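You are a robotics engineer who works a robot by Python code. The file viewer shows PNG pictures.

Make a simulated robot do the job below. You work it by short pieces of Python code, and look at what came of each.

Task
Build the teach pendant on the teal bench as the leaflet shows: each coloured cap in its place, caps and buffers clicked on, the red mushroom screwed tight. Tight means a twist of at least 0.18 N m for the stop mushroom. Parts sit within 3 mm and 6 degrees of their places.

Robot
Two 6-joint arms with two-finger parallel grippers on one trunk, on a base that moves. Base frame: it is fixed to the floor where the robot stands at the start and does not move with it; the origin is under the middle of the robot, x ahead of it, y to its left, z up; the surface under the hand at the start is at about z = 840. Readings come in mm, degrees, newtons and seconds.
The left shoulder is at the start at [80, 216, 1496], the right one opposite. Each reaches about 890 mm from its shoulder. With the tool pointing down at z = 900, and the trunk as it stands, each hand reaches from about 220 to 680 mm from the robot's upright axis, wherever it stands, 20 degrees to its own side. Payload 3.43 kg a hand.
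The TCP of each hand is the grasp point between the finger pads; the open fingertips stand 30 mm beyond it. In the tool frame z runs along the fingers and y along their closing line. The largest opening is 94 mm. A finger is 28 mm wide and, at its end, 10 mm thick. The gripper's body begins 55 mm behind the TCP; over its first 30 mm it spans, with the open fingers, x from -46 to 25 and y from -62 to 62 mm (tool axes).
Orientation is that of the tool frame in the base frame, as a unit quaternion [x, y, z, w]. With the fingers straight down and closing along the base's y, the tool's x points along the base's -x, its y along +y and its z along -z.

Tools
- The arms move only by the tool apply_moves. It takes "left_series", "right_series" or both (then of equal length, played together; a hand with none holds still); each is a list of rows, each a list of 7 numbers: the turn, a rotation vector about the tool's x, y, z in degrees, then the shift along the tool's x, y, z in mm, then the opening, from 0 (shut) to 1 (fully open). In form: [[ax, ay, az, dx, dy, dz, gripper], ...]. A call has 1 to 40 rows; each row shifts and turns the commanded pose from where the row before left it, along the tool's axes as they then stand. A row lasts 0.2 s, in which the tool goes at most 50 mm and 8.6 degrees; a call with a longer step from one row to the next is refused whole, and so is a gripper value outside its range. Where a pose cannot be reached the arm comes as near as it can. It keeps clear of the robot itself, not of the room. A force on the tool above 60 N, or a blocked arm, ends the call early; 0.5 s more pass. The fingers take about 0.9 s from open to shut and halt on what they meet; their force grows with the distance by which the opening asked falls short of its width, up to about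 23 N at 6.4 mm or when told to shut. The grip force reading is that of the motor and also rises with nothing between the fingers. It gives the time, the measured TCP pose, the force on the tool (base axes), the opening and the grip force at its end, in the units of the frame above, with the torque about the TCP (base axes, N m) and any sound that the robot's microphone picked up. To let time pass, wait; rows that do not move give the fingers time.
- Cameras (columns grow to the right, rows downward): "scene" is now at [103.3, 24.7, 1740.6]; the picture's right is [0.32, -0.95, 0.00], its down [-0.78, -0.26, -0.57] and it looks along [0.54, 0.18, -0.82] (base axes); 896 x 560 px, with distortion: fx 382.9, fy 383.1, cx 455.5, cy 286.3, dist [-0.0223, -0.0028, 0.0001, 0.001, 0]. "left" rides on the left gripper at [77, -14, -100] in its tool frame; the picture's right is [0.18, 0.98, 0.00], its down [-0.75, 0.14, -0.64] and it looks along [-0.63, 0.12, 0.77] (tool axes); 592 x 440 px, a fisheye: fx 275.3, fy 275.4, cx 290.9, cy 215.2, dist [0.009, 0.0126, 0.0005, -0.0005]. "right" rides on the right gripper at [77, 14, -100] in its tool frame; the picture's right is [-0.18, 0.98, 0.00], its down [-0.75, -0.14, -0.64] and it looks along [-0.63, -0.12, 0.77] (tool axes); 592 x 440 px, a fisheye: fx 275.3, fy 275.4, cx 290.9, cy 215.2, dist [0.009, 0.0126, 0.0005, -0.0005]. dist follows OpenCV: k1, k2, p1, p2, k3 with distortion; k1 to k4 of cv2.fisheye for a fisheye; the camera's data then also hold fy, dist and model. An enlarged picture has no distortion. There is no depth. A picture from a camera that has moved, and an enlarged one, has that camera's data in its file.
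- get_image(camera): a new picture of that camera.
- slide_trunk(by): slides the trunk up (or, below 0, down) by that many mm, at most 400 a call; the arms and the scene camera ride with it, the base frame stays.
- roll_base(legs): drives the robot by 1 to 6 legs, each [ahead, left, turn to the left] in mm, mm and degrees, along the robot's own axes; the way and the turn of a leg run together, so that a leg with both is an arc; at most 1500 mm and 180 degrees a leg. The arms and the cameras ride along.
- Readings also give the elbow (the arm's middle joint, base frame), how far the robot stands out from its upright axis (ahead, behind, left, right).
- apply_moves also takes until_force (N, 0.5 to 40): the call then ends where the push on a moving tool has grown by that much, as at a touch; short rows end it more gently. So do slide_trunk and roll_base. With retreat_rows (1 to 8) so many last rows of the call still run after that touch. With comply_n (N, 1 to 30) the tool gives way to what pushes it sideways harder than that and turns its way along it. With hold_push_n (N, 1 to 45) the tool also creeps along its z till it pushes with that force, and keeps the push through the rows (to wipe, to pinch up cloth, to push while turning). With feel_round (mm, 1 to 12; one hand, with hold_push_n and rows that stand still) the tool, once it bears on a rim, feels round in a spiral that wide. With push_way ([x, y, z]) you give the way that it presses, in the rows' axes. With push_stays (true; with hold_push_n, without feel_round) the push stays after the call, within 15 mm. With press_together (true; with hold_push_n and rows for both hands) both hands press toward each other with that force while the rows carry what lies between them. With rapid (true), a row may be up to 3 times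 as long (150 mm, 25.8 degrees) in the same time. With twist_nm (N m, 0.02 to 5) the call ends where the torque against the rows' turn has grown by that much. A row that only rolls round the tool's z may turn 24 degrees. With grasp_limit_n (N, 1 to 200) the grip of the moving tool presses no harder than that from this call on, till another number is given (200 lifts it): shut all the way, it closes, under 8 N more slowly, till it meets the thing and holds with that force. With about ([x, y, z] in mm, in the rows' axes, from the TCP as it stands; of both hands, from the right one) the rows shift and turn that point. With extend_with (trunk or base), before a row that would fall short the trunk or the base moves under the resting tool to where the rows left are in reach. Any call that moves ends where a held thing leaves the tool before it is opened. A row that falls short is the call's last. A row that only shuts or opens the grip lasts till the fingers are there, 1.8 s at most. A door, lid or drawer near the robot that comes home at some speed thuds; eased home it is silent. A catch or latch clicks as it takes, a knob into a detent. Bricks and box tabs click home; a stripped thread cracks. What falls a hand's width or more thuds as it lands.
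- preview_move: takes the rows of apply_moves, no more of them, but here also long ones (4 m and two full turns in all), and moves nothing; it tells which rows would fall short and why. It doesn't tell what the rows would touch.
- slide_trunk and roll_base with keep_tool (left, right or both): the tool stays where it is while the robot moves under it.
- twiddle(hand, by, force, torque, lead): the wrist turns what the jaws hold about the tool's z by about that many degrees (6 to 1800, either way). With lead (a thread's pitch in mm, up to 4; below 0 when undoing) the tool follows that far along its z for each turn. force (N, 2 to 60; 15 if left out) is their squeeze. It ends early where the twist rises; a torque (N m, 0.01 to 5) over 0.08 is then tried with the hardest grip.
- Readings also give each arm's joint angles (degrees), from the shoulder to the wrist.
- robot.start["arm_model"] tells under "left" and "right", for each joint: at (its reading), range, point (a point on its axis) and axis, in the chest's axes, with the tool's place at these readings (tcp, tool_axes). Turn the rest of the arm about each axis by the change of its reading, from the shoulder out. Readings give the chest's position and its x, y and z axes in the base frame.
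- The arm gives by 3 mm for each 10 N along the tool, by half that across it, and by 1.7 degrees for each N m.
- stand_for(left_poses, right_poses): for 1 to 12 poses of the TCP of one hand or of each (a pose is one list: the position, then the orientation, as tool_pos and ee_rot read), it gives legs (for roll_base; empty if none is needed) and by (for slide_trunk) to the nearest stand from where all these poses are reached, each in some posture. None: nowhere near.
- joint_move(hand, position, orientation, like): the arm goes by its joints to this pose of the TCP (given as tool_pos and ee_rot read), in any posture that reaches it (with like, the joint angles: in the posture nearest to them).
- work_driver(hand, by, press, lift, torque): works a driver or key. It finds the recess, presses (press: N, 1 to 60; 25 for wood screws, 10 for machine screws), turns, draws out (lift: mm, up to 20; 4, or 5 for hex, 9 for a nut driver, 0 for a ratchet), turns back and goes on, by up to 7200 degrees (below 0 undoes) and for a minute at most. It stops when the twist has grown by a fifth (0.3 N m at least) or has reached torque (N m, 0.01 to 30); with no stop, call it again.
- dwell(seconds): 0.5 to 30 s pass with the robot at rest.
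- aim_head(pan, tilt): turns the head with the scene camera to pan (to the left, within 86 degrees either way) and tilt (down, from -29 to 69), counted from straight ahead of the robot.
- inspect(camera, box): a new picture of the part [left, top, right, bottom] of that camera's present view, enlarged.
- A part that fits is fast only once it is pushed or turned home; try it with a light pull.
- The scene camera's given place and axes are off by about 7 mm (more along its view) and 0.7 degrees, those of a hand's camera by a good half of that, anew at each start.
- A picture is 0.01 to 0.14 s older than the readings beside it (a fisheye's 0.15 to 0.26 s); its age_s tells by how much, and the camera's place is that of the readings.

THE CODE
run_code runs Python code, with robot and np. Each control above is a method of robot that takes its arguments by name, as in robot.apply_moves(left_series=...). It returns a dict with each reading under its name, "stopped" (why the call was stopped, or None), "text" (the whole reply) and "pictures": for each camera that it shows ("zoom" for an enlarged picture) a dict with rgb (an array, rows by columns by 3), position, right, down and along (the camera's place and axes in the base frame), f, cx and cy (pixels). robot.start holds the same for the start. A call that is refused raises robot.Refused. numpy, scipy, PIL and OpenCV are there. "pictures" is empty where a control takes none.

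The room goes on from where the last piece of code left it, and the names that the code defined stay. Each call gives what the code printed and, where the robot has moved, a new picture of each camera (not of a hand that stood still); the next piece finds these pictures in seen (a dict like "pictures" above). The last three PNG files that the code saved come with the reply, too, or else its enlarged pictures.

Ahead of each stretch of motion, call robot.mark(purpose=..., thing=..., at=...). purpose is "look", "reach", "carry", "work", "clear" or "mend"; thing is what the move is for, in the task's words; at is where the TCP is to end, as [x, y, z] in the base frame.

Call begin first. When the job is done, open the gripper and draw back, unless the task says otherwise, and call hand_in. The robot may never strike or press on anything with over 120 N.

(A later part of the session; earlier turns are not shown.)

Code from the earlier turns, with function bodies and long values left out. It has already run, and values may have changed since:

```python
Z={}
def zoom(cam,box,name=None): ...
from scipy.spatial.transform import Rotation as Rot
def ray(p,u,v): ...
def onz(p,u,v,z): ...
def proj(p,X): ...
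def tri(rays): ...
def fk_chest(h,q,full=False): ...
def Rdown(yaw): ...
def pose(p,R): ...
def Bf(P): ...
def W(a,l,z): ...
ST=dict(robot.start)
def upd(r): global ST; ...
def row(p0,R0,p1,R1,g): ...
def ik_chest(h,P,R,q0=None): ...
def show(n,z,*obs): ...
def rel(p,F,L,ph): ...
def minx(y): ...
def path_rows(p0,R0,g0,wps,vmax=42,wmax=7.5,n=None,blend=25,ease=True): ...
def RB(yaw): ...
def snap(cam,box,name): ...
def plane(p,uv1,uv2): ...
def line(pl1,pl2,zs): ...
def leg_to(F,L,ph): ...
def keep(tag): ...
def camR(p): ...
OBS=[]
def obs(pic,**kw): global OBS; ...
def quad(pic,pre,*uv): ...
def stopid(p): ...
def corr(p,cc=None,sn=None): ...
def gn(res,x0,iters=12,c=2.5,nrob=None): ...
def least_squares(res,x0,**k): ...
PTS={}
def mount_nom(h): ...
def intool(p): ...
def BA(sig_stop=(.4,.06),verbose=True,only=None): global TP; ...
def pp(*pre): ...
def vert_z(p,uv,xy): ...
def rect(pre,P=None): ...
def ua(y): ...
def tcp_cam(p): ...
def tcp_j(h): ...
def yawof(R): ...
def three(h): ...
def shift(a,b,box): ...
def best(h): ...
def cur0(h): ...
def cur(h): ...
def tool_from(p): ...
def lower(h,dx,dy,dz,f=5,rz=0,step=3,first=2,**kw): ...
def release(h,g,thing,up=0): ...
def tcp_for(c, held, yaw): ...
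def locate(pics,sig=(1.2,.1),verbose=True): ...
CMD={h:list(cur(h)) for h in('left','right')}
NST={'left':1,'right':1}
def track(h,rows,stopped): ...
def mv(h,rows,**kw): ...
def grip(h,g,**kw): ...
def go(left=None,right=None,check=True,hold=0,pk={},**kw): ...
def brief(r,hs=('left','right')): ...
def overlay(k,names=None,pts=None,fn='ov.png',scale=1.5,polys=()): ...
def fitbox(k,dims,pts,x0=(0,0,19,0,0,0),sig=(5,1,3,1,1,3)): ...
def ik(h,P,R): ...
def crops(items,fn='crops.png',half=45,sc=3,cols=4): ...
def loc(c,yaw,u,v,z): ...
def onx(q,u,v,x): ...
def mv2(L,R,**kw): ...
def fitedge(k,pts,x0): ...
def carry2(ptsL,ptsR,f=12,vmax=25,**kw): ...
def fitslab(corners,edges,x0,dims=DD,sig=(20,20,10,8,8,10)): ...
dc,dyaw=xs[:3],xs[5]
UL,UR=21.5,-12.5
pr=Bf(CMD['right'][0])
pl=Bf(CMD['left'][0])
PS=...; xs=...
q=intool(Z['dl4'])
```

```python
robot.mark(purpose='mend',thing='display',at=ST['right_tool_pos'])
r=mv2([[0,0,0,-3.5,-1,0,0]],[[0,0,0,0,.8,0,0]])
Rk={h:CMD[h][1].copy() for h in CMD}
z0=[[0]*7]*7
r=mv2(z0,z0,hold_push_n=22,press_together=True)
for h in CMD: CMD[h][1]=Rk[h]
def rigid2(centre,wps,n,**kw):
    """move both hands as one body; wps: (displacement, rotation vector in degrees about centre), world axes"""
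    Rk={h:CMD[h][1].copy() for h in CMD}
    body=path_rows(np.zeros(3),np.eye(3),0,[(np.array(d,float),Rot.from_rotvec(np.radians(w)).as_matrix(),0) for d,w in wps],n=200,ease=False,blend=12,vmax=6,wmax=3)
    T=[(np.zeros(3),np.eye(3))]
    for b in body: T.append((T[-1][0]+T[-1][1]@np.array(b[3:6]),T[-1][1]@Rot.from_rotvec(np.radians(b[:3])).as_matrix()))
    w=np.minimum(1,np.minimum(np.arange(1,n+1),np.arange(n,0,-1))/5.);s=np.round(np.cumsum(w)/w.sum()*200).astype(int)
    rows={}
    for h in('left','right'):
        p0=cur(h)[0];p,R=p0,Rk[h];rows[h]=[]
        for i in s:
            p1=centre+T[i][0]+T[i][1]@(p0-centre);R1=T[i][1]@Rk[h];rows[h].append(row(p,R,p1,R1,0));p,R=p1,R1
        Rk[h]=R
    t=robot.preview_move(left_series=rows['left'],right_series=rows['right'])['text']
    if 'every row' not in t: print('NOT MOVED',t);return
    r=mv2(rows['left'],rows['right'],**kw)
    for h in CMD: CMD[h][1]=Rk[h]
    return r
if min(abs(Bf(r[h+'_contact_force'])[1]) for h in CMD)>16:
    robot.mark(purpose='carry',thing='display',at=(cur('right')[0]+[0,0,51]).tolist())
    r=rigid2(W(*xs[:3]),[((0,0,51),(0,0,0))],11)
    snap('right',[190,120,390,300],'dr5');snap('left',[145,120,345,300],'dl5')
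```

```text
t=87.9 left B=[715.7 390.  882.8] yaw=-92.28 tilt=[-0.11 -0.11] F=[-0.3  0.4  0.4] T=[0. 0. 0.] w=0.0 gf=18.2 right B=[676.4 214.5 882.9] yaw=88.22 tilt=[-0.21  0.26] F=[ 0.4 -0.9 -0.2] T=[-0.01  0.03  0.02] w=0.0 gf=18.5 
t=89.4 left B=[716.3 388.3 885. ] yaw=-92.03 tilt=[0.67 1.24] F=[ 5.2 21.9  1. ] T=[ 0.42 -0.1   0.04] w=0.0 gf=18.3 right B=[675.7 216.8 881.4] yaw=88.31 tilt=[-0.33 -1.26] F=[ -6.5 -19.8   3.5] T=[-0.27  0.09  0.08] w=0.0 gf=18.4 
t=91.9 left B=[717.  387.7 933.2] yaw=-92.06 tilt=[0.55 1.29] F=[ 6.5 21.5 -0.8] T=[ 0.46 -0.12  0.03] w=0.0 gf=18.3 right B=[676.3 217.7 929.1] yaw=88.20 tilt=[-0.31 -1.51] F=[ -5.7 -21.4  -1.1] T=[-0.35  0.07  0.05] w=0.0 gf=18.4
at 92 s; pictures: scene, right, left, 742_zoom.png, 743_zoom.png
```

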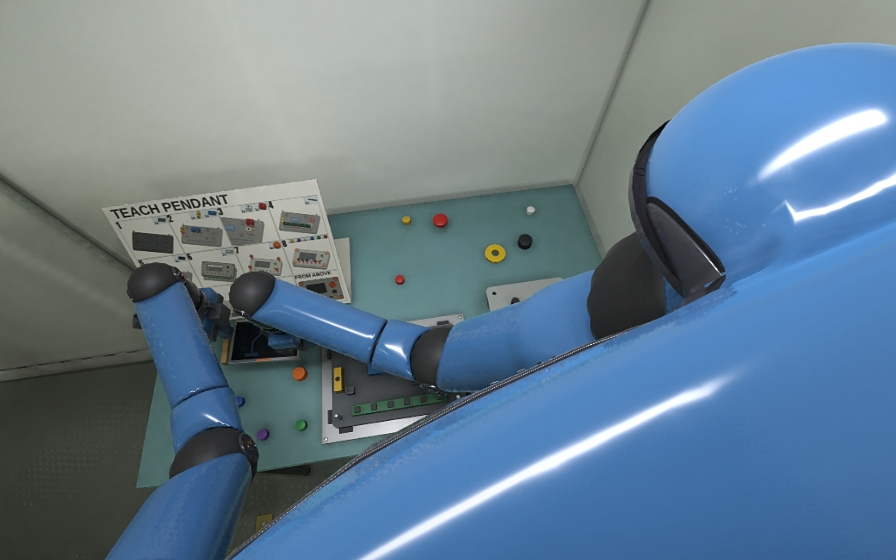

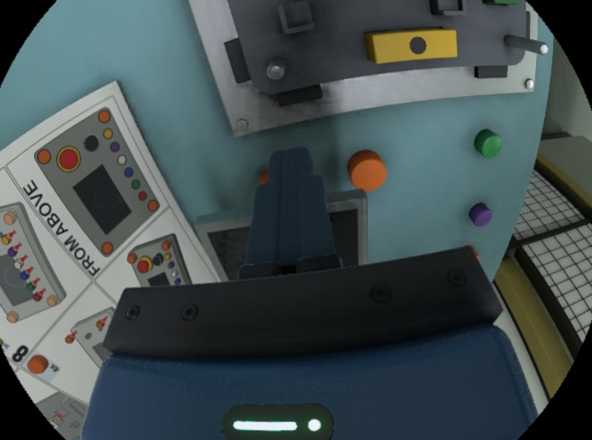

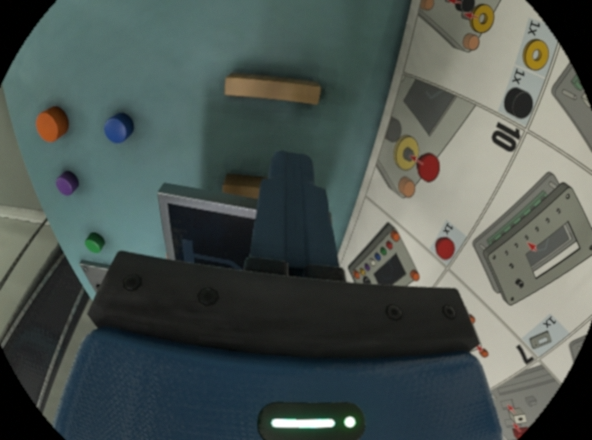

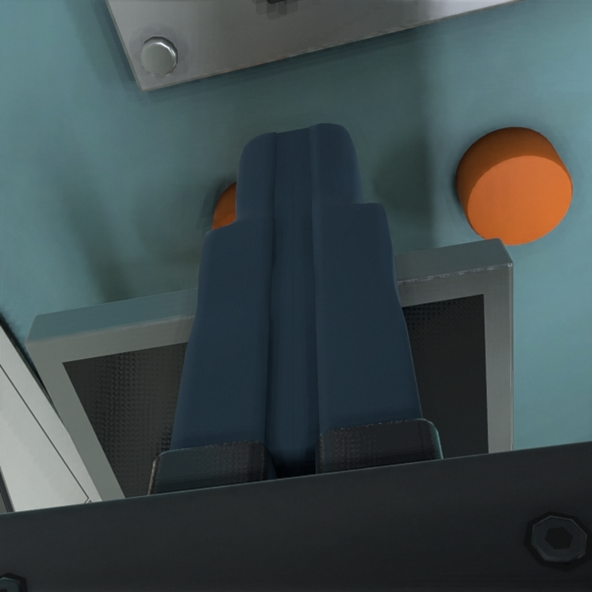

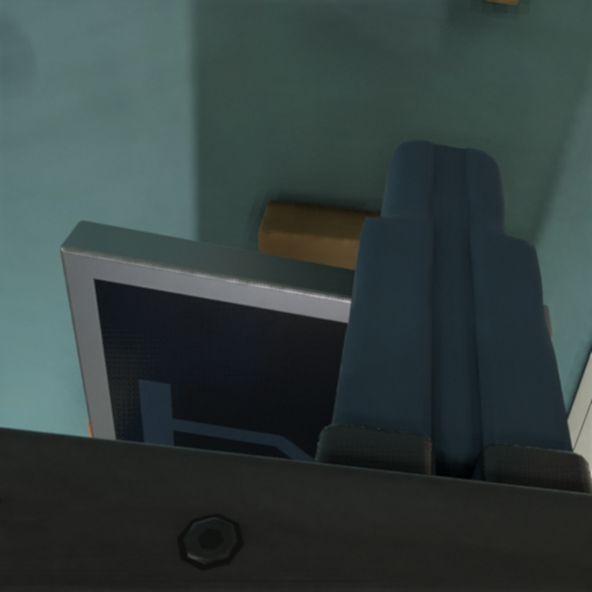

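```python
keep('s22')
obs('dr5',s1=(159,55));obs('s22right',s4=(529,84),pfl=(276,72),pnl=(544,48),gcap=(490,143),pcap=(483,216),Ufl=None)
obs('s22left',bcap=(117,129),pcap=(65,184),gcap=(92,244),buf4=(50,124))
locate(['dr5','s22right']);locate(['s22left'])
CR=[('dr5',(1,-1),(27,345)),('dr5',(-1,-1),(513,263)),('dr5',(1,-1,1),(35,315)),('dr5',(-1,-1,1),(500,238)),('dl5',(-1,1),(61,247)),('dl5',(-1,1,1),(80,221)),('dl5',(1,1),(553,333)),('dl5',(1,1,1),(547,307))]
xs,PS=fitslab(CR,[('dl5',(1,1),(-1,1),(351,297))],[691.6,302.2,917,1,0,-2.2])
for k,ss in(('dr5',((1,-1),(-1,-1))),('dl5',((1,1),(-1,1)))):
    Pt,Rt=tool_from(Z[k]);print(k,Bf(Pt),[Rt.T@(W(*PS(s))-Pt) for s in ss])
xr=fitedge('dr5',[((-1,0),(27,345)),((1,0),(513,263)),((-1,1),(35,315)),((1,1),(500,238))],[-14.5,-12,15,0,0,0])
xl=fitedge('dl5',[((-1,0),(61,247)),((-1,1),(80,221)),((1,0),(553,333)),((1,1),(547,307))],[-14.3,-22,16,0,0,0])
```

```text
locate [-0.88 -0.03  0.7  -0.04 -0.05  0.03] rms 1.97 worst ('s22right', 'gcap') 4.0
locate [-0.47  1.92  0.24 -0.03  0.02 -0.07] rms 1.12 worst ('s22left', 'gcap') 1.5
slab [691.77 302.68 917.43   2.78  -2.35  -2.85] res [-2.2 -1.3  0.2 -0.5  0.1  0.9  0.7  0.2 -0.5 -0.1  0.  -0.7 -0.3  0.4  1.4 -1.6  0.7]
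dr5 [676.45 216.57 929.06] [array([-13.12, -59.19,  12.65]), array([-15.15,  36.3 ,  16.95])]
dl5 [717.   388.25 934.73] [array([-14.61,  26.44,  11.71]), array([-13.13, -69.1 ,  14.76])]
dr5 [-14.58 -11.95  14.82   1.22  -0.1    0.11] 0.88
dl5 [-14.17 -20.69  13.6   -0.21  -0.92   2.21] 0.34
at 92 s; pictures: none, as the robot has not moved
```

```python
def rigid2(centre,wps,n,extra=None,**kw):
    """move both hands as one body; wps: (displacement, rotation vector in degrees about centre), world axes; extra: own shift of each hand"""
    Rk={h:CMD[h][1].copy() for h in CMD}
    body=path_rows(np.zeros(3),np.eye(3),0,[(np.array(d,float),Rot.from_rotvec(np.radians(w)).as_matrix(),0) for d,w in wps],n=200,ease=False,blend=12,vmax=6,wmax=3)
    T=[(np.zeros(3),np.eye(3))]
    for b in body: T.append((T[-1][0]+T[-1][1]@np.array(b[3:6]),T[-1][1]@Rot.from_rotvec(np.radians(b[:3])).as_matrix()))
    w=np.minimum(1,np.minimum(np.arange(1,n+1),np.arange(n,0,-1))/5.);s=np.round(np.cumsum(w)/w.sum()*200).astype(int)
    rows={}
    for h in('left','right'):
        p0=cur(h)[0];p,R=p0,Rk[h];rows[h]=[]
        for i in s:
            p1=centre+T[i][0]+T[i][1]@(p0-centre)+(np.array(extra[h])*i/200 if extra else 0);R1=T[i][1]@Rk[h];rows[h].append(row(p,R,p1,R1,0));p,R=p1,R1
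        Rk[h]=R
    t=robot.preview_move(left_series=rows['left'],right_series=rows['right'])['text']
    if 'every row' not in t: print('NOT MOVED',t);return
    r=mv2(rows['left'],rows['right'],**kw)
    for h in CMD: CMD[h][1]=Rk[h]
    return r
robot.mark(purpose='carry',thing='display',at=W(604,-14,908).tolist())
r=rigid2(W(*xs[:3]),[(W(-20,-22,6),W(0,.4,1)),(W(-62,-105,6),W(0,1.6,3.5))],26,extra={'left':(0,0,-3.3),'right':(0,0,3.3)})
snap('right',[190,120,390,300],'dr6');snap('left',[145,120,345,300],'dl6')
```

```text
t=97.5 left B=[648.9 285.4 935.6] yaw=-88.28 tilt=[-1.01  1.1 ] F=[ 5.  24.2  0.3] T=[ 0.36 -0.08  0.05] w=0.0 gf=17.9 right B=[620.3 111.1 939.2] yaw=91.32 tilt=[-2.24 -1.63] F=[ -4.7 -24.2   0. ] T=[-0.44  0.08  0.09] w=0.0 gf=17.9
at 97 s; pictures: scene, right, left, 747_zoom.png, 748_zoom.png
```

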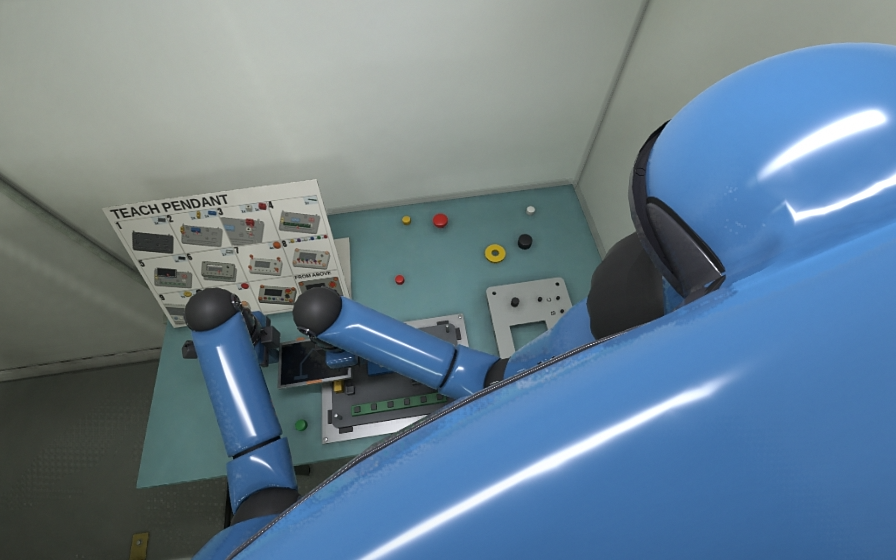

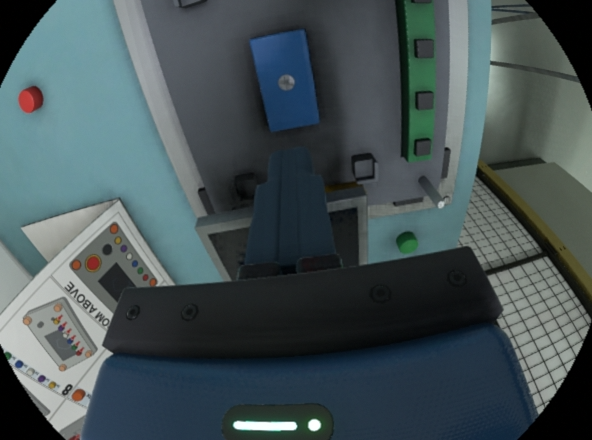

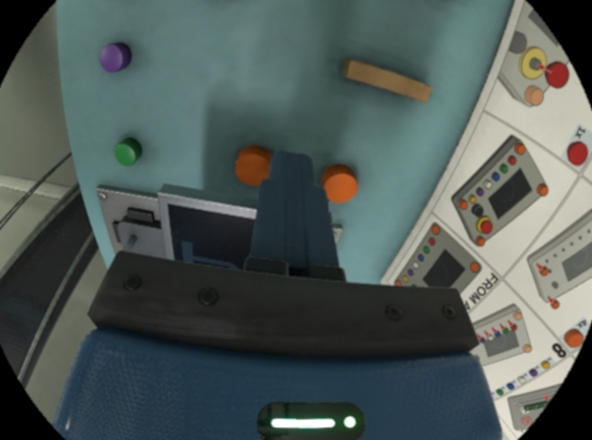

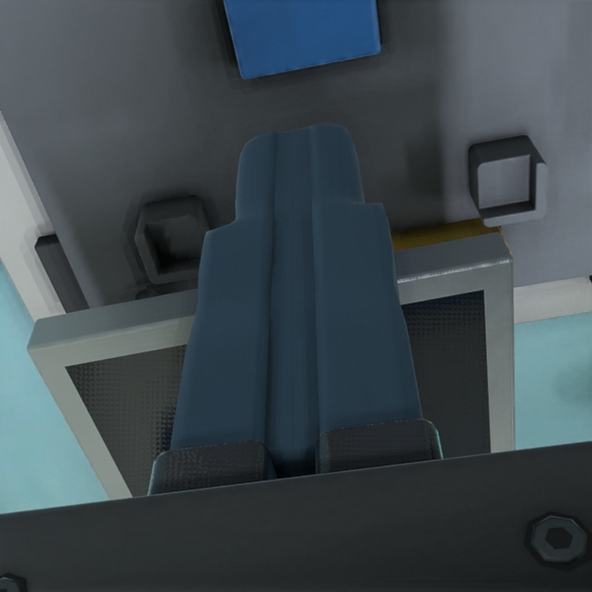

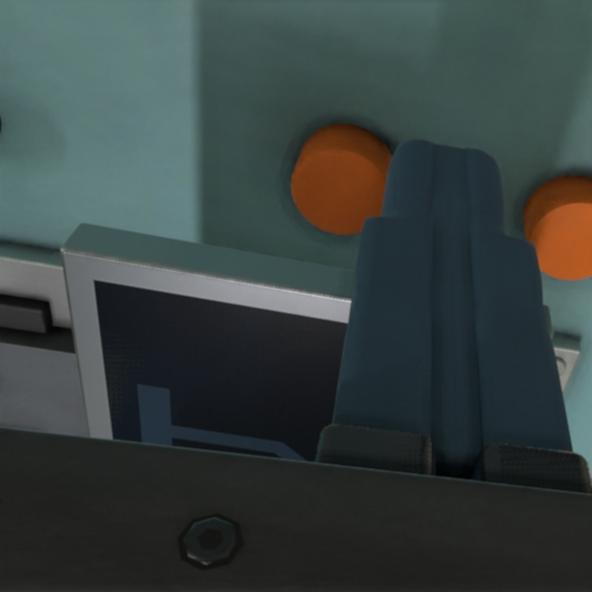

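```python
keep('s23')
robot.mark(purpose='carry',thing='display',at=W(606,-15,911).tolist())
r=rigid2(W(629.8,197.7,923),[(W(-14.4,-126.5,0),(0,0,0)),(W(-14.4,-126.5,-28),(0,0,0))],29)
```

```text
t=103.6 left B=[634.5 156.6 906.7] yaw=-88.35 tilt=[-1.41  1.16] F=[ 5.4 23.9 -0.1] T=[ 0.37 -0.06  0.09] w=0.0 gf=18.1 right B=[604.9 -16.7 911.7] yaw=91.28 tilt=[-2.35 -1.69] F=[ -5.3 -24.5  -1.1] T=[-0.51  0.09  0.09] w=0.0 gf=17.5
at 104 s; pictures: scene, right, left
```

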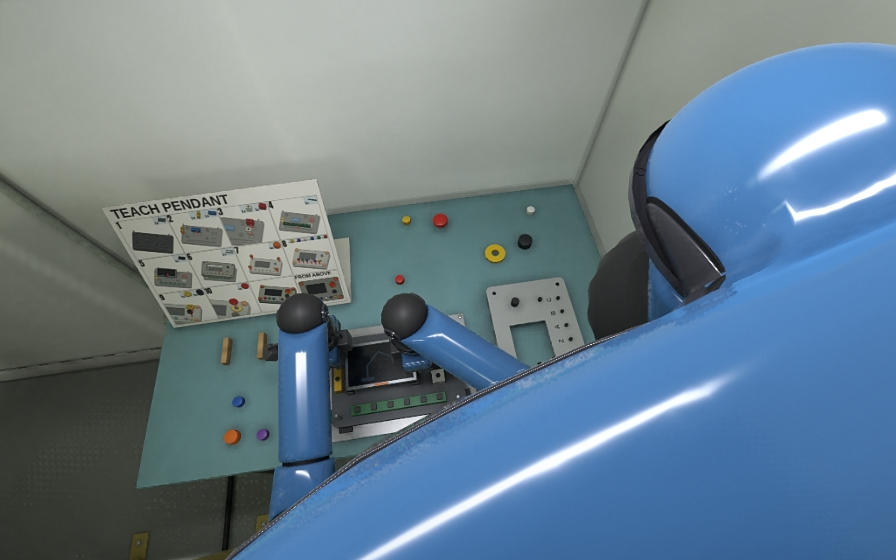

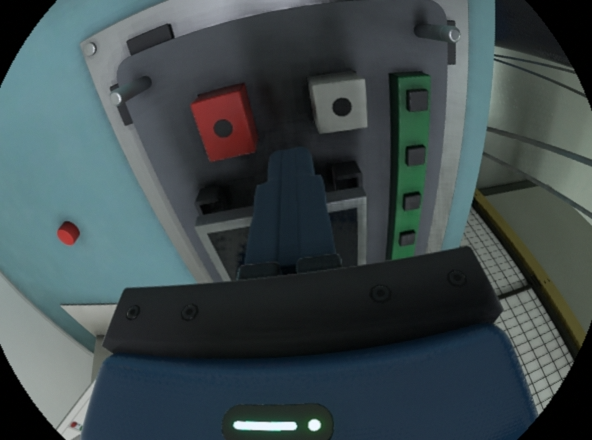

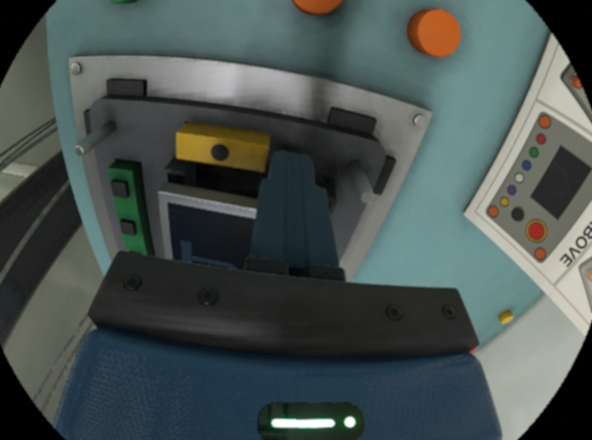

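```python
keep('s24');snap('right',[180,120,390,300],'dr7');snap('left',[140,120,350,300],'dl7');snap('scene',[325,335,445,420],'ds7')
```

```text
at 104 s; pictures: 753_zoom.png, 754_zoom.png, 755_zoom.png
```

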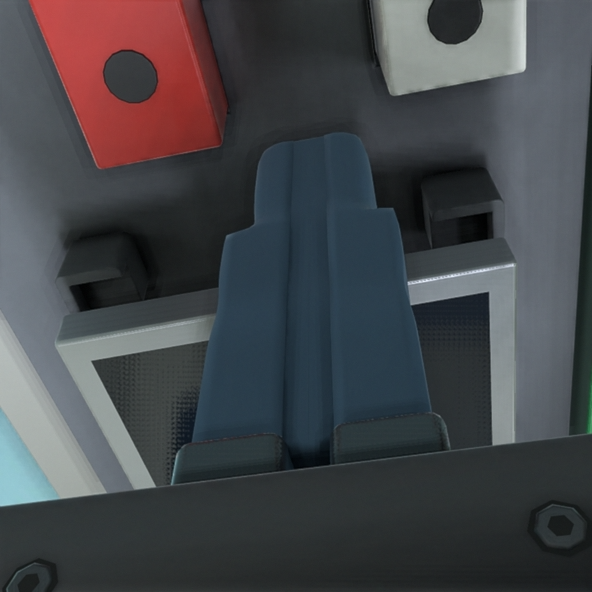

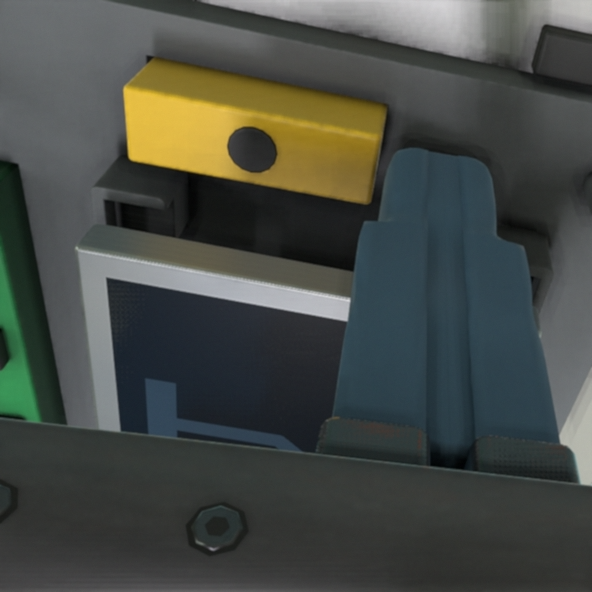

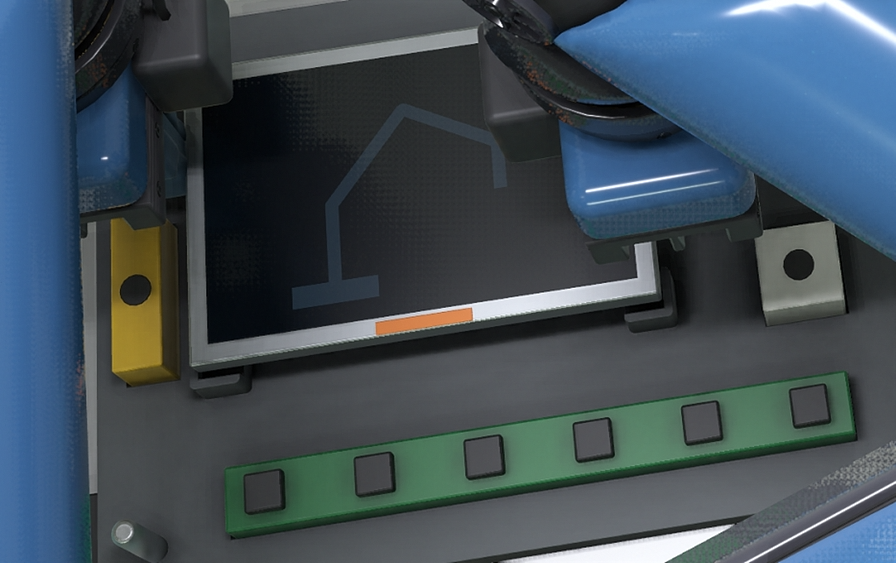

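```python
snap('right',[70,10,200,140],'dr7a');snap('right',[365,5,495,135],'dr7b');snap('left',[55,50,185,180],'dl7a');snap('left',[320,90,450,220],'dl7b')
def pr_(k,names): return [(n,proj(corr(Z[k]),PTS[n])[0].round(0).tolist()) for n in names]
def around(k,n,h=25): return (k,tuple(proj(corr(Z[k]),PTS[n])[0].round(0)),h)
crops([around('dr7','Ufr',35),around('dr7','Unr',35),around('dl7','Unl',35),around('dl7','Ynl',20),around('dr7a','s2',45),around('dr7a','pfr',45),around('dr7b','pnr',45),around('dr7b','Snr',30),around('dl7a','s4',45),around('dl7a','pnl',45),around('dl7b','s1',45),around('dl7b','pfl',45)])
```

```text
at 104 s; pictures: crops.png
```

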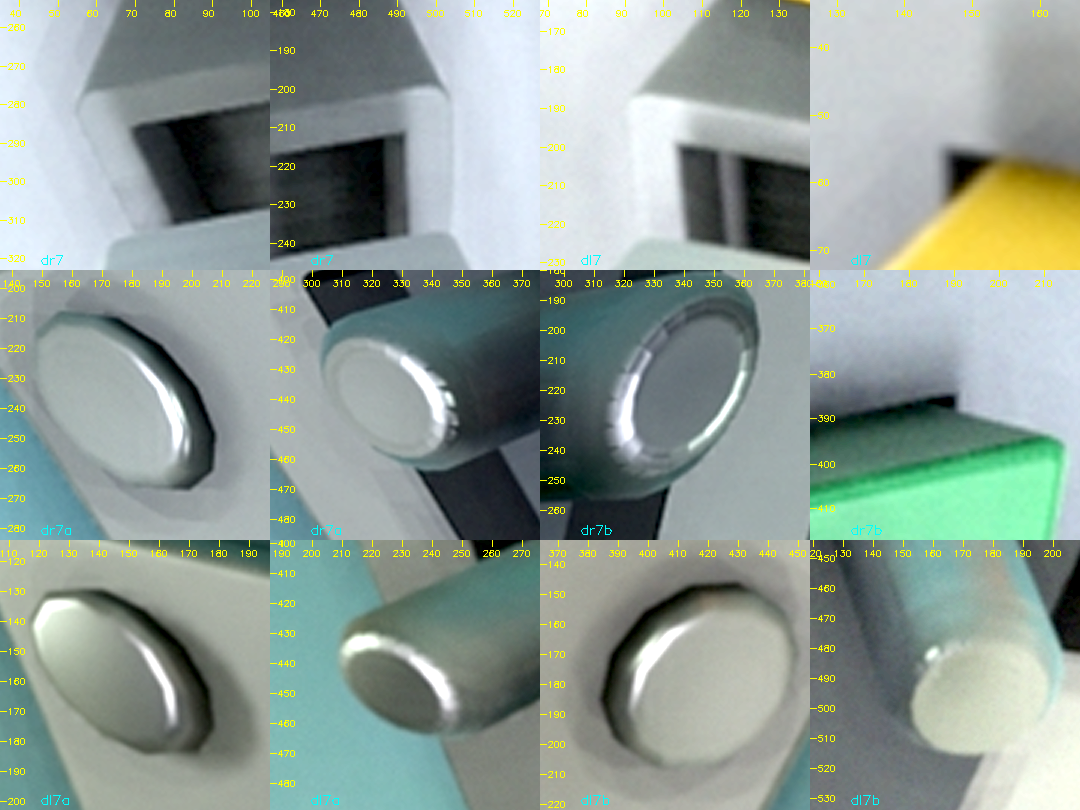

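```python
obs('dr7',Ufr=(69.5,286),Unr=(492,211));obs('dl7',Unl=(104,199.5),Ynl=(146,55))
obs('dr7a',s2=(171.5,237),pfr=(326,439));obs('dr7b',pnr=(342,217),Snr=(190.5,385));obs('dl7a',s4=(141,156),pnl=(228,447));obs('dl7b',s1=(422,181),pfl=(176,497))
obs('ds7',pnl=(124,533),Snl=(231,538),Snr=(857,440),Wnr=(848,314),Ynl=(127,387))
for k in('s21right','s22right','s21left','s22left','s20left','s18right','s18left'):
    OBS=[o for o in OBS if not(o[0]==k and o[1] in('gcap','pcap','bcap','buf4','rcap','s4','pfl','pnl','s1'))]
OBS=[o for o in OBS if o[0] not in('dr4','dr5','drop2','dl3')]
names=BA(sig_stop=(1.1,.1));print(rect('U'))
CR=[('dr7',(1,-1),(54,343)),('dr7',(-1,-1),(516,263)),('dr7',(1,-1,1),(63,314.5)),('dr7',(-1,-1,1),(504,237)),('dl7',(-1,1),(78,249)),('dl7',(-1,1,1),(94,223.5)),('ds7',(-1,1),(189,366)),('ds7',(-1,-1),(660,291))]
ED=[('dl7',(1,1),(-1,1),(350,298)),('ds7',(1,1),(1,-1),(233,63)),('ds7',(1,1),(1,-1),(477,28)),('ds7',(1,1),(-1,1),(187,115))]
xs,PS=fitslab(CR,ED,[615,71,894,0,0,.7])
for s,n in(((1,1),'Ufl'),((1,-1),'Ufr'),((-1,-1),'Unr'),((-1,1),'Unl')): print(n,PS(s+(1,)),Bf(PTS[n]),PS(s+(1,))-Bf(PTS[n]))
for k in('dr7','dl7'):
    Pt,Rt=tool_from(Z[k]);print(k,Bf(Pt),[Bf(Pt+Rt@[x,y,29]).round(1).tolist() for x in(-14,14) for y in(-10.3,10.3)])
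```

```text
rms 0.88 worst [('r2fix', 'pnr', 3.3, 1.2), ('r2fix', 'Bnl', 2.8, 2.5), ('b2', 'Rfl', 2.7, 1.7), ('rhw', 'Unr', 2.4, 0.8), ('s6right', 'buf3', 2.3, 1.1), ('r2fix', 'pfl', 2.2, 2.1)]
scene [-6.34  5.55  1.97 -0.69 -0.56 -0.37] +- [1.38 1.55 1.4  0.09 0.08 0.06]
left [ 0.28 -0.96  2.68  0.06  0.09  0.11] +- [0.39 0.85 1.05 0.17 0.12 0.08]
right [-1.43 -0.19  5.13 -0.25  0.09  0.42] +- [0.2  0.76 0.98 0.07 0.06 0.05]
tips [ 2.51 29.06 -0.62 13.79]
(array([615.58,  71.12, 876.67]), np.float64(0.6887323686378052), np.float64(97.0873459513333), np.float64(146.8559811083072))
slab [615.16  70.18 895.11  -1.49  -0.25   0.45] res [-2.1 -0.9  0.7 -0.5 -1.6 -0.5  0.8 -0.1 -2.  -1.2  0.1  0.7  0.7 -1.  -0.9  1.1 -1.3 -0.2  1.7 -1.4]
Ufl [662.43 143.19 884.42] [663.23 145.06 876.67] [-0.8  -1.87  7.74]
Ufr [663.57  -2.55 888.22] [665.    -1.61 876.66] [-1.43 -0.94 11.55]
Unr [567.98  -3.31 887.81] [567.89  -2.99 876.66] [ 0.09 -0.32 11.15]
Unl [566.83 142.43 884.02] [566.18 144.02 876.69] [ 0.65 -1.59  7.32]
dr7 [605.03 -16.1  911.92] [[613.8, -2.7, 882.1], [593.2, -3.2, 883.0], [614.4, -30.7, 882.9], [593.9, -31.2, 883.8]]
dl7 [635.45 156.69 906.16] [[624.9, 143.0, 877.1], [645.5, 143.6, 876.6], [624.1, 171.0, 877.7], [644.7, 171.6, 877.3]]
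at 104 s; pictures: none, as the robot has not moved
```

```python
robot.mark(purpose='carry',thing='display',at=W(605.7,-15.5,903).tolist())
r=rigid2(W(*xs[:3]),[(W(.4,.95,-7),W(0,.2,.25))],5,extra={'left':(0,0,1.9),'right':(0,0,-1.9)})
```

```text
t=105.1 left B=[634.6 158.  902.4] yaw=-88.40 tilt=[-1.41  1.21] F=[ 4.3 23.3 -0.9] T=[ 0.37 -0.09  0.04] w=0.0 gf=18.2 right B=[606.  -15.7 903.3] yaw=91.70 tilt=[-2.08 -1.74] F=[ -5.1 -23.5  -1.1] T=[-0.4   0.1   0.09] w=0.0 gf=17.7
at 105 s; pictures: scene, right, left
```

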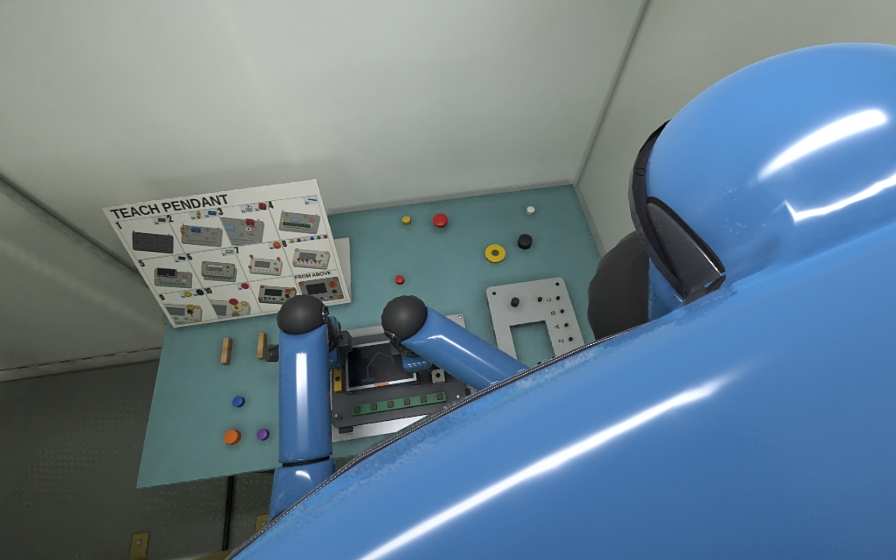

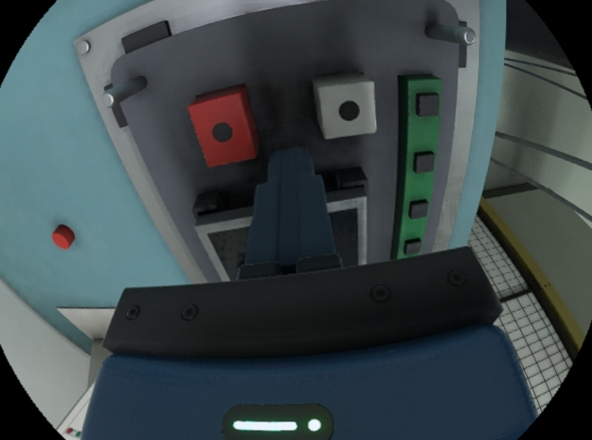

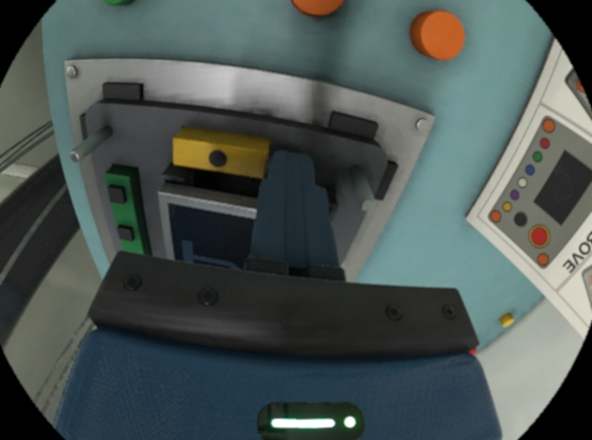

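```python
keep('s25');snap('right',[180,120,390,300],'dr8');snap('left',[140,120,350,300],'dl8');snap('scene',[325,335,445,420],'ds8')
snap('right',[175,175,245,245],'dr8a');snap('right',[315,150,385,220],'dr8b');snap('left',[140,150,210,220],'dl8a')
crops([('dr8a',(296,296),200),('dr8b',(296,296),200),('dl8a',(296,296),200),('ds8',(210,375),40),('ds8',(655,300),40),('dl8',(530,280),60)],half=45,sc=4,cols=3)
```

```text
at 105 s; pictures: crops.png
```

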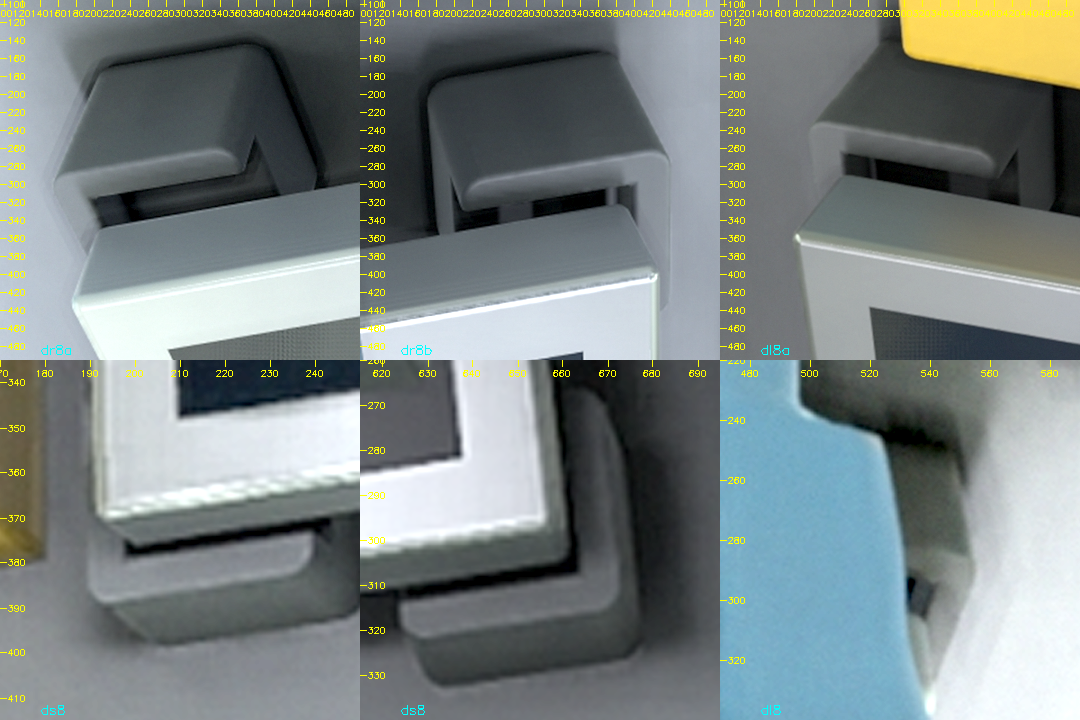

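```python
obs('dr8a',Ufr=(196,312));obs('dr8b',Unr=(404,299));obs('dl8a',Unl=(230,263));obs('dl8',Ufl=(537,294));obs('ds8',Unl=(198,379),Unr=(663.5,307),pnl=(124,533),Snl=(231,538),Snr=(857,440))
obs('s25right',s2=(84,47),pfr=(107,101),pnr=(470,37));obs('s25left',s4=(70,72),s1=(422,125),pnl=(74,156))
names=BA(sig_stop=(1.1,.1));print(rect('U'))
CR=[('dr8a',(1,-1),(176,432)),('dr8b',(-1,-1),(429,400)),('dr8a',(1,-1,1),(204,347)),('dr8b',(-1,-1,1),(395,321)),('dl8a',(-1,1),(177,358)),('dl8a',(-1,1,1),(227,287)),('dl8',(1,1,1),(537,306)),('ds8',(-1,1),(192,370)),('ds8',(-1,-1),(657,296.5)),('ds8',(-1,-1,1),(662.5,304))]
xs,PS=fitslab(CR,[],[615.5,71,888,0,0,.7])
for s,n in(((1,1),'Ufl'),((1,-1),'Ufr'),((-1,-1),'Unr'),((-1,1),'Unl')): print(n,PS(s+(1,))-Bf(PTS[n]))
```

```text
rms 0.89 worst [('r2fix', 'pnr', 3.2, 1.2), ('r2fix', 'Bnl', 2.8, 2.5), ('b2', 'Rfl', 2.6, 1.7), ('rhw', 'Unr', 2.5, 0.9), ('s6right', 'buf3', 2.3, 1.1), ('r2fix', 'pfl', 2.3, 2.1)]
scene [-6.31  5.65  1.95 -0.69 -0.56 -0.38] +- [1.36 1.53 1.39 0.09 0.08 0.06]
left [ 0.28 -0.92  2.7   0.08  0.1   0.1 ] +- [0.39 0.85 1.03 0.17 0.12 0.08]
right [-1.41 -0.18  5.18 -0.25  0.08  0.41] +- [0.2  0.76 0.97 0.07 0.06 0.05]
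tips [ 2.45 29.01 -0.6  13.78]
(array([615.42,  71.04, 876.67]), np.float64(0.7185787824890547), np.float64(96.96407597716426), np.float64(146.8099225197364))
slab [615.36  71.11 888.65   0.25  -0.95   0.75] res [-1.5 -0.8  0.9 -1.  -1.1  0.4  0.2  0.3 -0.8 -1.6 -0.2  0.2  0.  -0.6 -0.9 -1.2  2.3  0.7 -0.7 -0.3]
Ufl [-0.43 -0.19  4.06]
Ufr [-0.79  0.64  3.53]
Unr [0.89 0.6  1.86]
Unl [ 0.65 -0.59  2.47]
at 105 s; pictures: none, as the robot has not moved
```

```python
robot.mark(purpose='carry',thing='display',at=W(605.7,-15.5,896).tolist())
r=rigid2(W(*xs[:3]),[(W(0,0,-2),W(0,.6,0)),(W(0,0,-11),W(0,.6,0))],8,until_force=4)
snap('scene',[325,335,445,420],'ds9');snap('right',[175,175,245,245],'dr9a');snap('right',[315,150,385,220],'dr9b');snap('left',[140,150,210,220],'dl9a');snap('left',[290,160,360,230],'dl9b')
crops([('dr9a',(296,296),200),('dr9b',(296,296),200),('dl9a',(296,296),200),('ds9',(210,375),40),('ds9',(655,300),40),('dl9b',(360,360),200)],half=45,sc=4,cols=3)
```

```text
t=106.9 left B=[635.1 158.4 894.2] yaw=-88.19 tilt=[-1.91  1.3 ] F=[ 0.7  3.  -0.1] T=[ 0.03  0.01 -0.03] w=0.0 gf=17.8 right B=[604.8 -15.6 896. ] yaw=91.83 tilt=[-3.08 -1.64] F=[-0.9 -2.2 -0.1] T=[-0.02  0.01 -0.02] w=0.0 gf=18.4 stopped in row 7 (right hand): the force on the tool changed by as much as was asked; the commanded pose now lies on the row's line, as far along as the tool got
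at 107 s; pictures: scene, right, left, crops.png
```

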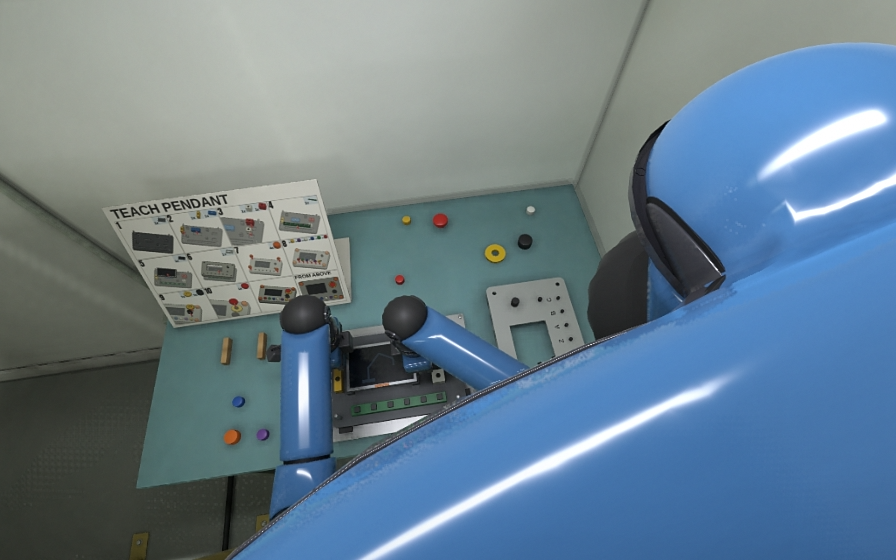

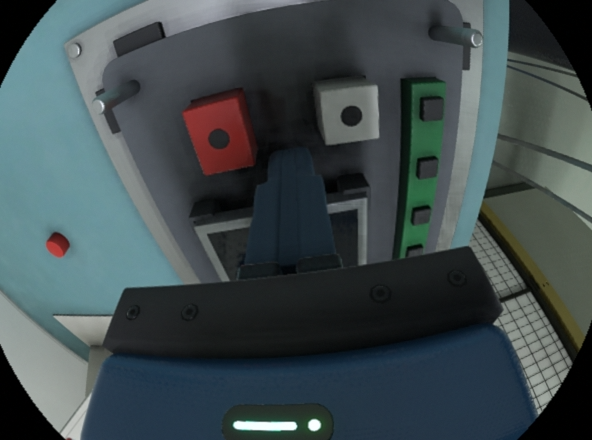

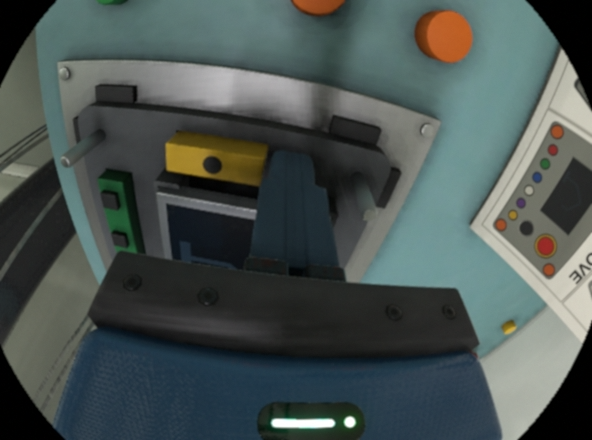

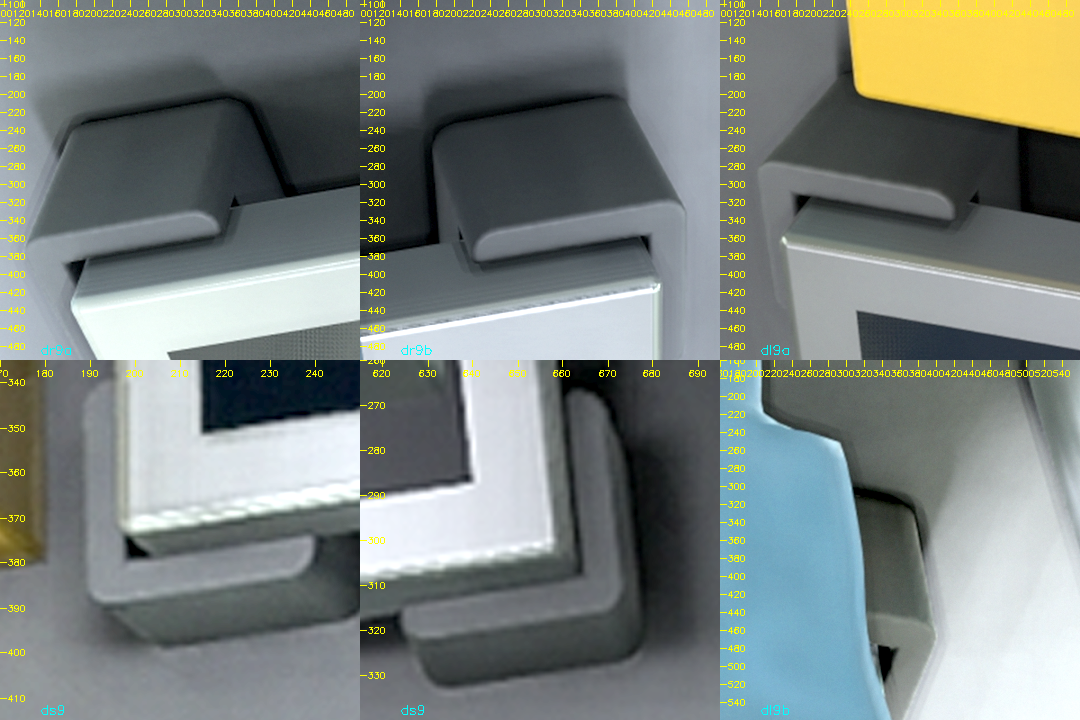

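```python
for h in CMD: CMD[h]=list(cur(h));NST[h]=1
zc=PTS['chfl'][2];cv_=corr(Z['cover'])
print('top z',zc,rect('ch'),rect('p'))
cc,cy,_,_=rect('ch');cy=cy+180 if cy<0 else cy
def tocover(P): d=Bf(P)-cc;return np.array([d@ua(cy),d@ua(cy+90),d[2]])
obs('cover',wa=(245,197),wb_=(401,191),wc=(454,416),wd=(285,423));obs('r2',wa=(437,357),wb_=(365,392),wc=(275,293),wd=(355,242));obs('cover2',wa=(283,406),wb_=(513,371))
for n,uv in dict(wa=(245,197),wb=(401,191),wc=(454,416),wd=(285,423),farA=(200,44),farB=(450,37),rightA=(500,55),rightB=(610,468),nearA=(570,494),nearB=(260,504),leftA=(222,478),leftB=(160,66)).items(): print(n,tocover(onz(cv_,*uv,zc)).round(1),end=' ')
print()
for n in('mstem','kstem','c6','c5','c4','c3'): print(n,tocover(PTS[n]).round(1))
print('bottom',vert_z(Z['cover'],(400,522),onz(cv_,400,499,zc)),'plate',vert_z(Z['cover2'],(400,393),onz(corr(Z['cover2']),400,388,zc)))
def view_from(h,P,R):
    q=intool(Z['s0'+h]);q=dict(q);q['position']=P+R@q['position']
    for a in('right','down','along'): q[a]=R@q[a]
    return q
for P,yw in (((513,389,950),0),((513,389,950),-20),((625,257,950),0),((625,257,950),-45),((625,257,950),-135),((513,389,880),0),((625,257,880),0)):
    q=view_from('left',W(*P),RB(yw));print(P,yw,[proj(q,PTS[n])[0].round(0).tolist() for n in('pnl','pfl','pnr')])
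```

```text
top z 866.5755513760266 (array([ 631.3 , -280.2 ,  866.58]), np.float64(90.83364364708324), np.float64(154.05609986655773), np.float64(244.33050142984547)) (array([597.66,  41.  , 895.19]), np.float64(0.7088934331260321), np.float64(153.98745853874235), np.float64(243.59179738211805))
wa [ 59.7 -36.7  -0. ] wb [-24.  -37.2  -0. ] wc [-24.4  96.5  -0. ] wd [59.8 97.  -0. ] farA [  69.7 -140.2   -0. ] farB [ -71.8 -139.5   -0. ] rightA [ -97.1 -125.6   -0. ] rightB [-94.3 127.4  -0. ] nearA [-71.6 140.3  -0. ] nearB [ 78.7 139.5  -0. ] leftA [ 95.1 125.2  -0. ] leftB [  94.1 -125.7   -0. ] 
mstem [ 35.3 -89.5  14.8]
kstem [-24.1 -88.5   7.9]
c6 [-66.7 -85.1   6.8]
c5 [-66.8 -50.8   6.8]
c4 [-66.7 -16.9   6.8]
c3 [-67.   16.7   6.8]
bottom (np.float64(845.8702038686209), np.float64(5.033147221629406)) plate (np.float64(862.5631126282298), np.float64(0.6899691487469884))
(513, 389, 950) 0 [[14.0, 134.0], [67.0, 261.0], [-87.0, 136.0]]
(513, 389, 950) -20 [[51.0, 210.0], [131.0, 306.0], [-29.0, 235.0]]
(625, 257, 950) 0 [[145.0, -41.0], [153.0, 195.0], [-73.0, 27.0]]
(625, 257, 950) -45 [[84.0, 120.0], [230.0, 254.0], [21.0, 250.0]]
(625, 257, 950) -135 [[254.0, 287.0], [410.0, 215.0], [359.0, 357.0]]
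(513, 389, 880) 0 [[-49.0, 184.0], [38.0, 312.0], [-130.0, 168.0]]
(625, 257, 880) 0 [[50.0, -64.0], [111.0, 268.0], [-142.0, 52.0]]
at 107 s; pictures: none, as the robot has not moved
```

```python
obs('cover',wa=None,wb_=None,wc=None,wd=None);obs('r2',wa=None,wb_=None,wc=None,wd=None);obs('cover2',wa=None,wb_=None)
pr=Bf(CMD['right'][0]);pl=Bf(CMD['left'][0])
robot.mark(purpose='clear',thing='display',at=W(pr[0],pr[1]-3,915).tolist())
r=go(right=[(W(pr[0],pr[1]-2.5,pr[2]+1),CMD['right'][1],0),(W(pr[0]+.5,pr[1]-3,918),RB(91),0)],left=[(W(pl[0],pl[1]+2.5,pl[2]+1),CMD['left'][1],0),(W(pl[0]+.5,pl[1]+3,918),RB(-89),0)],pk=dict(vmax=6,blend=1,ease=False))
g=loc(cc,cy,-59.6,-8,888)
robot.mark(purpose='reach',thing='cover',at=g.tolist())
r=go(right=[(W(pr[0],pr[1]-6,945),RB(90),0),(g+[0,0,52],RB(cy-90),1),(g,RB(cy-90),1)],left=[(W(pl[0],pl[1]+6,948),RB(-88),0),(W(625,260,950),RB(-25),.5)],pk=dict(vmax=35,blend=22))
```

```text
t=108.3 left B=[634.9 161.9 918.5] yaw=-89.27 tilt=[-0.23 -0.11] F=[-0.4 -0.4  0.1] T=[-0.03 -0.01  0.05] w=0.0 gf=18.2 right B=[605.3 -18.2 920.1] yaw=90.74 tilt=[0.03 0.04] F=[0.2 0.2 0.2] T=[ 0.05 -0.02  0.01] w=0.0 gf=17.9 
 miss {'left': (array([-0.7,  0.6,  0.5]), array([ 0.23, -0.11,  0.27])), 'right': (array([0.1, 0.3, 2.1]), array([ 0.03, -0.04,  0.26]))}
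NOT MOVED: right hand would fall short: row 9, 10, 11, 12, 13, 14, 15, 16, 17 (row 9: the arm would meet the robot's body; short by 22.0 mm and 6.0 degrees; no clear posture reaches the last pose from here; it does with the base 71.0 mm ahead and 71.0 to the left; it does with the tool turned by [-27.0, 12.0, 0.0] degrees about the base axes; with extend_with the robot looks for a place from which the rows are in reach)
at 108 s; pictures: scene, right, left
```

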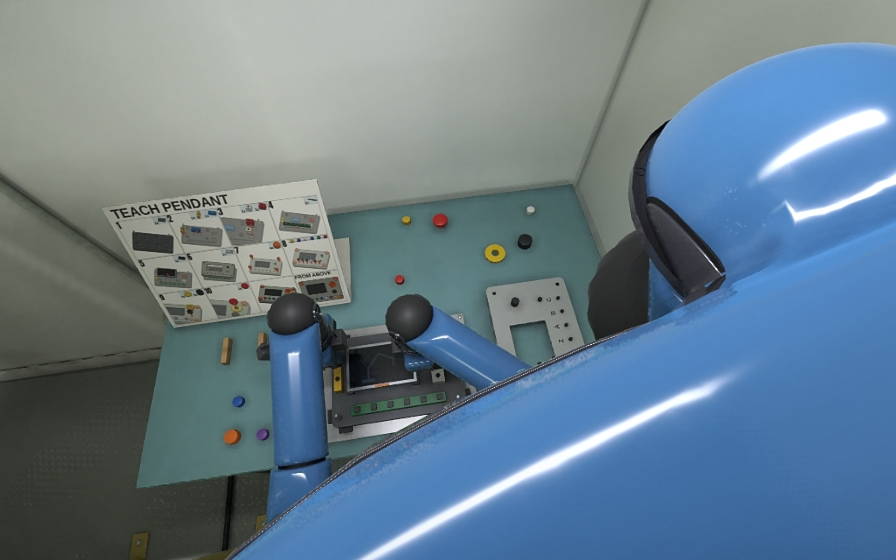

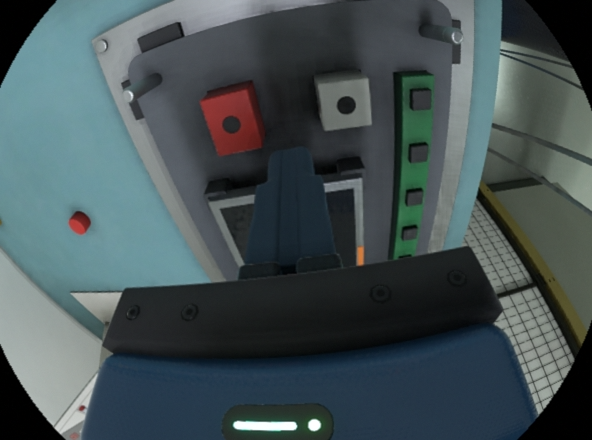

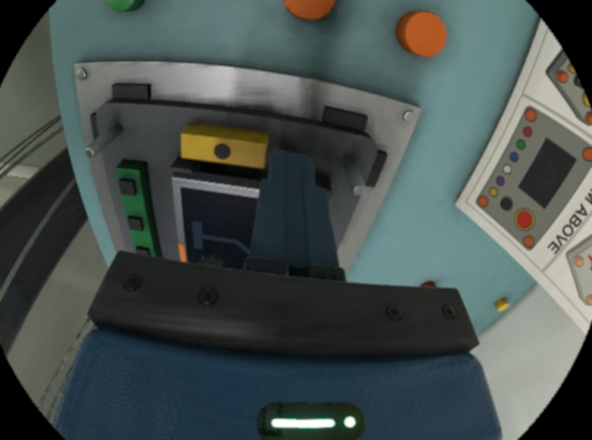

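```python
keep('s26');snap('right',[150,40,450,300],'cg0');snap('scene',[315,310,485,445],'fx4');snap('scene',[205,315,325,395],'bat')
```

```text
at 108 s; pictures: 781_zoom.png, 782_zoom.png, 783_zoom.png
```

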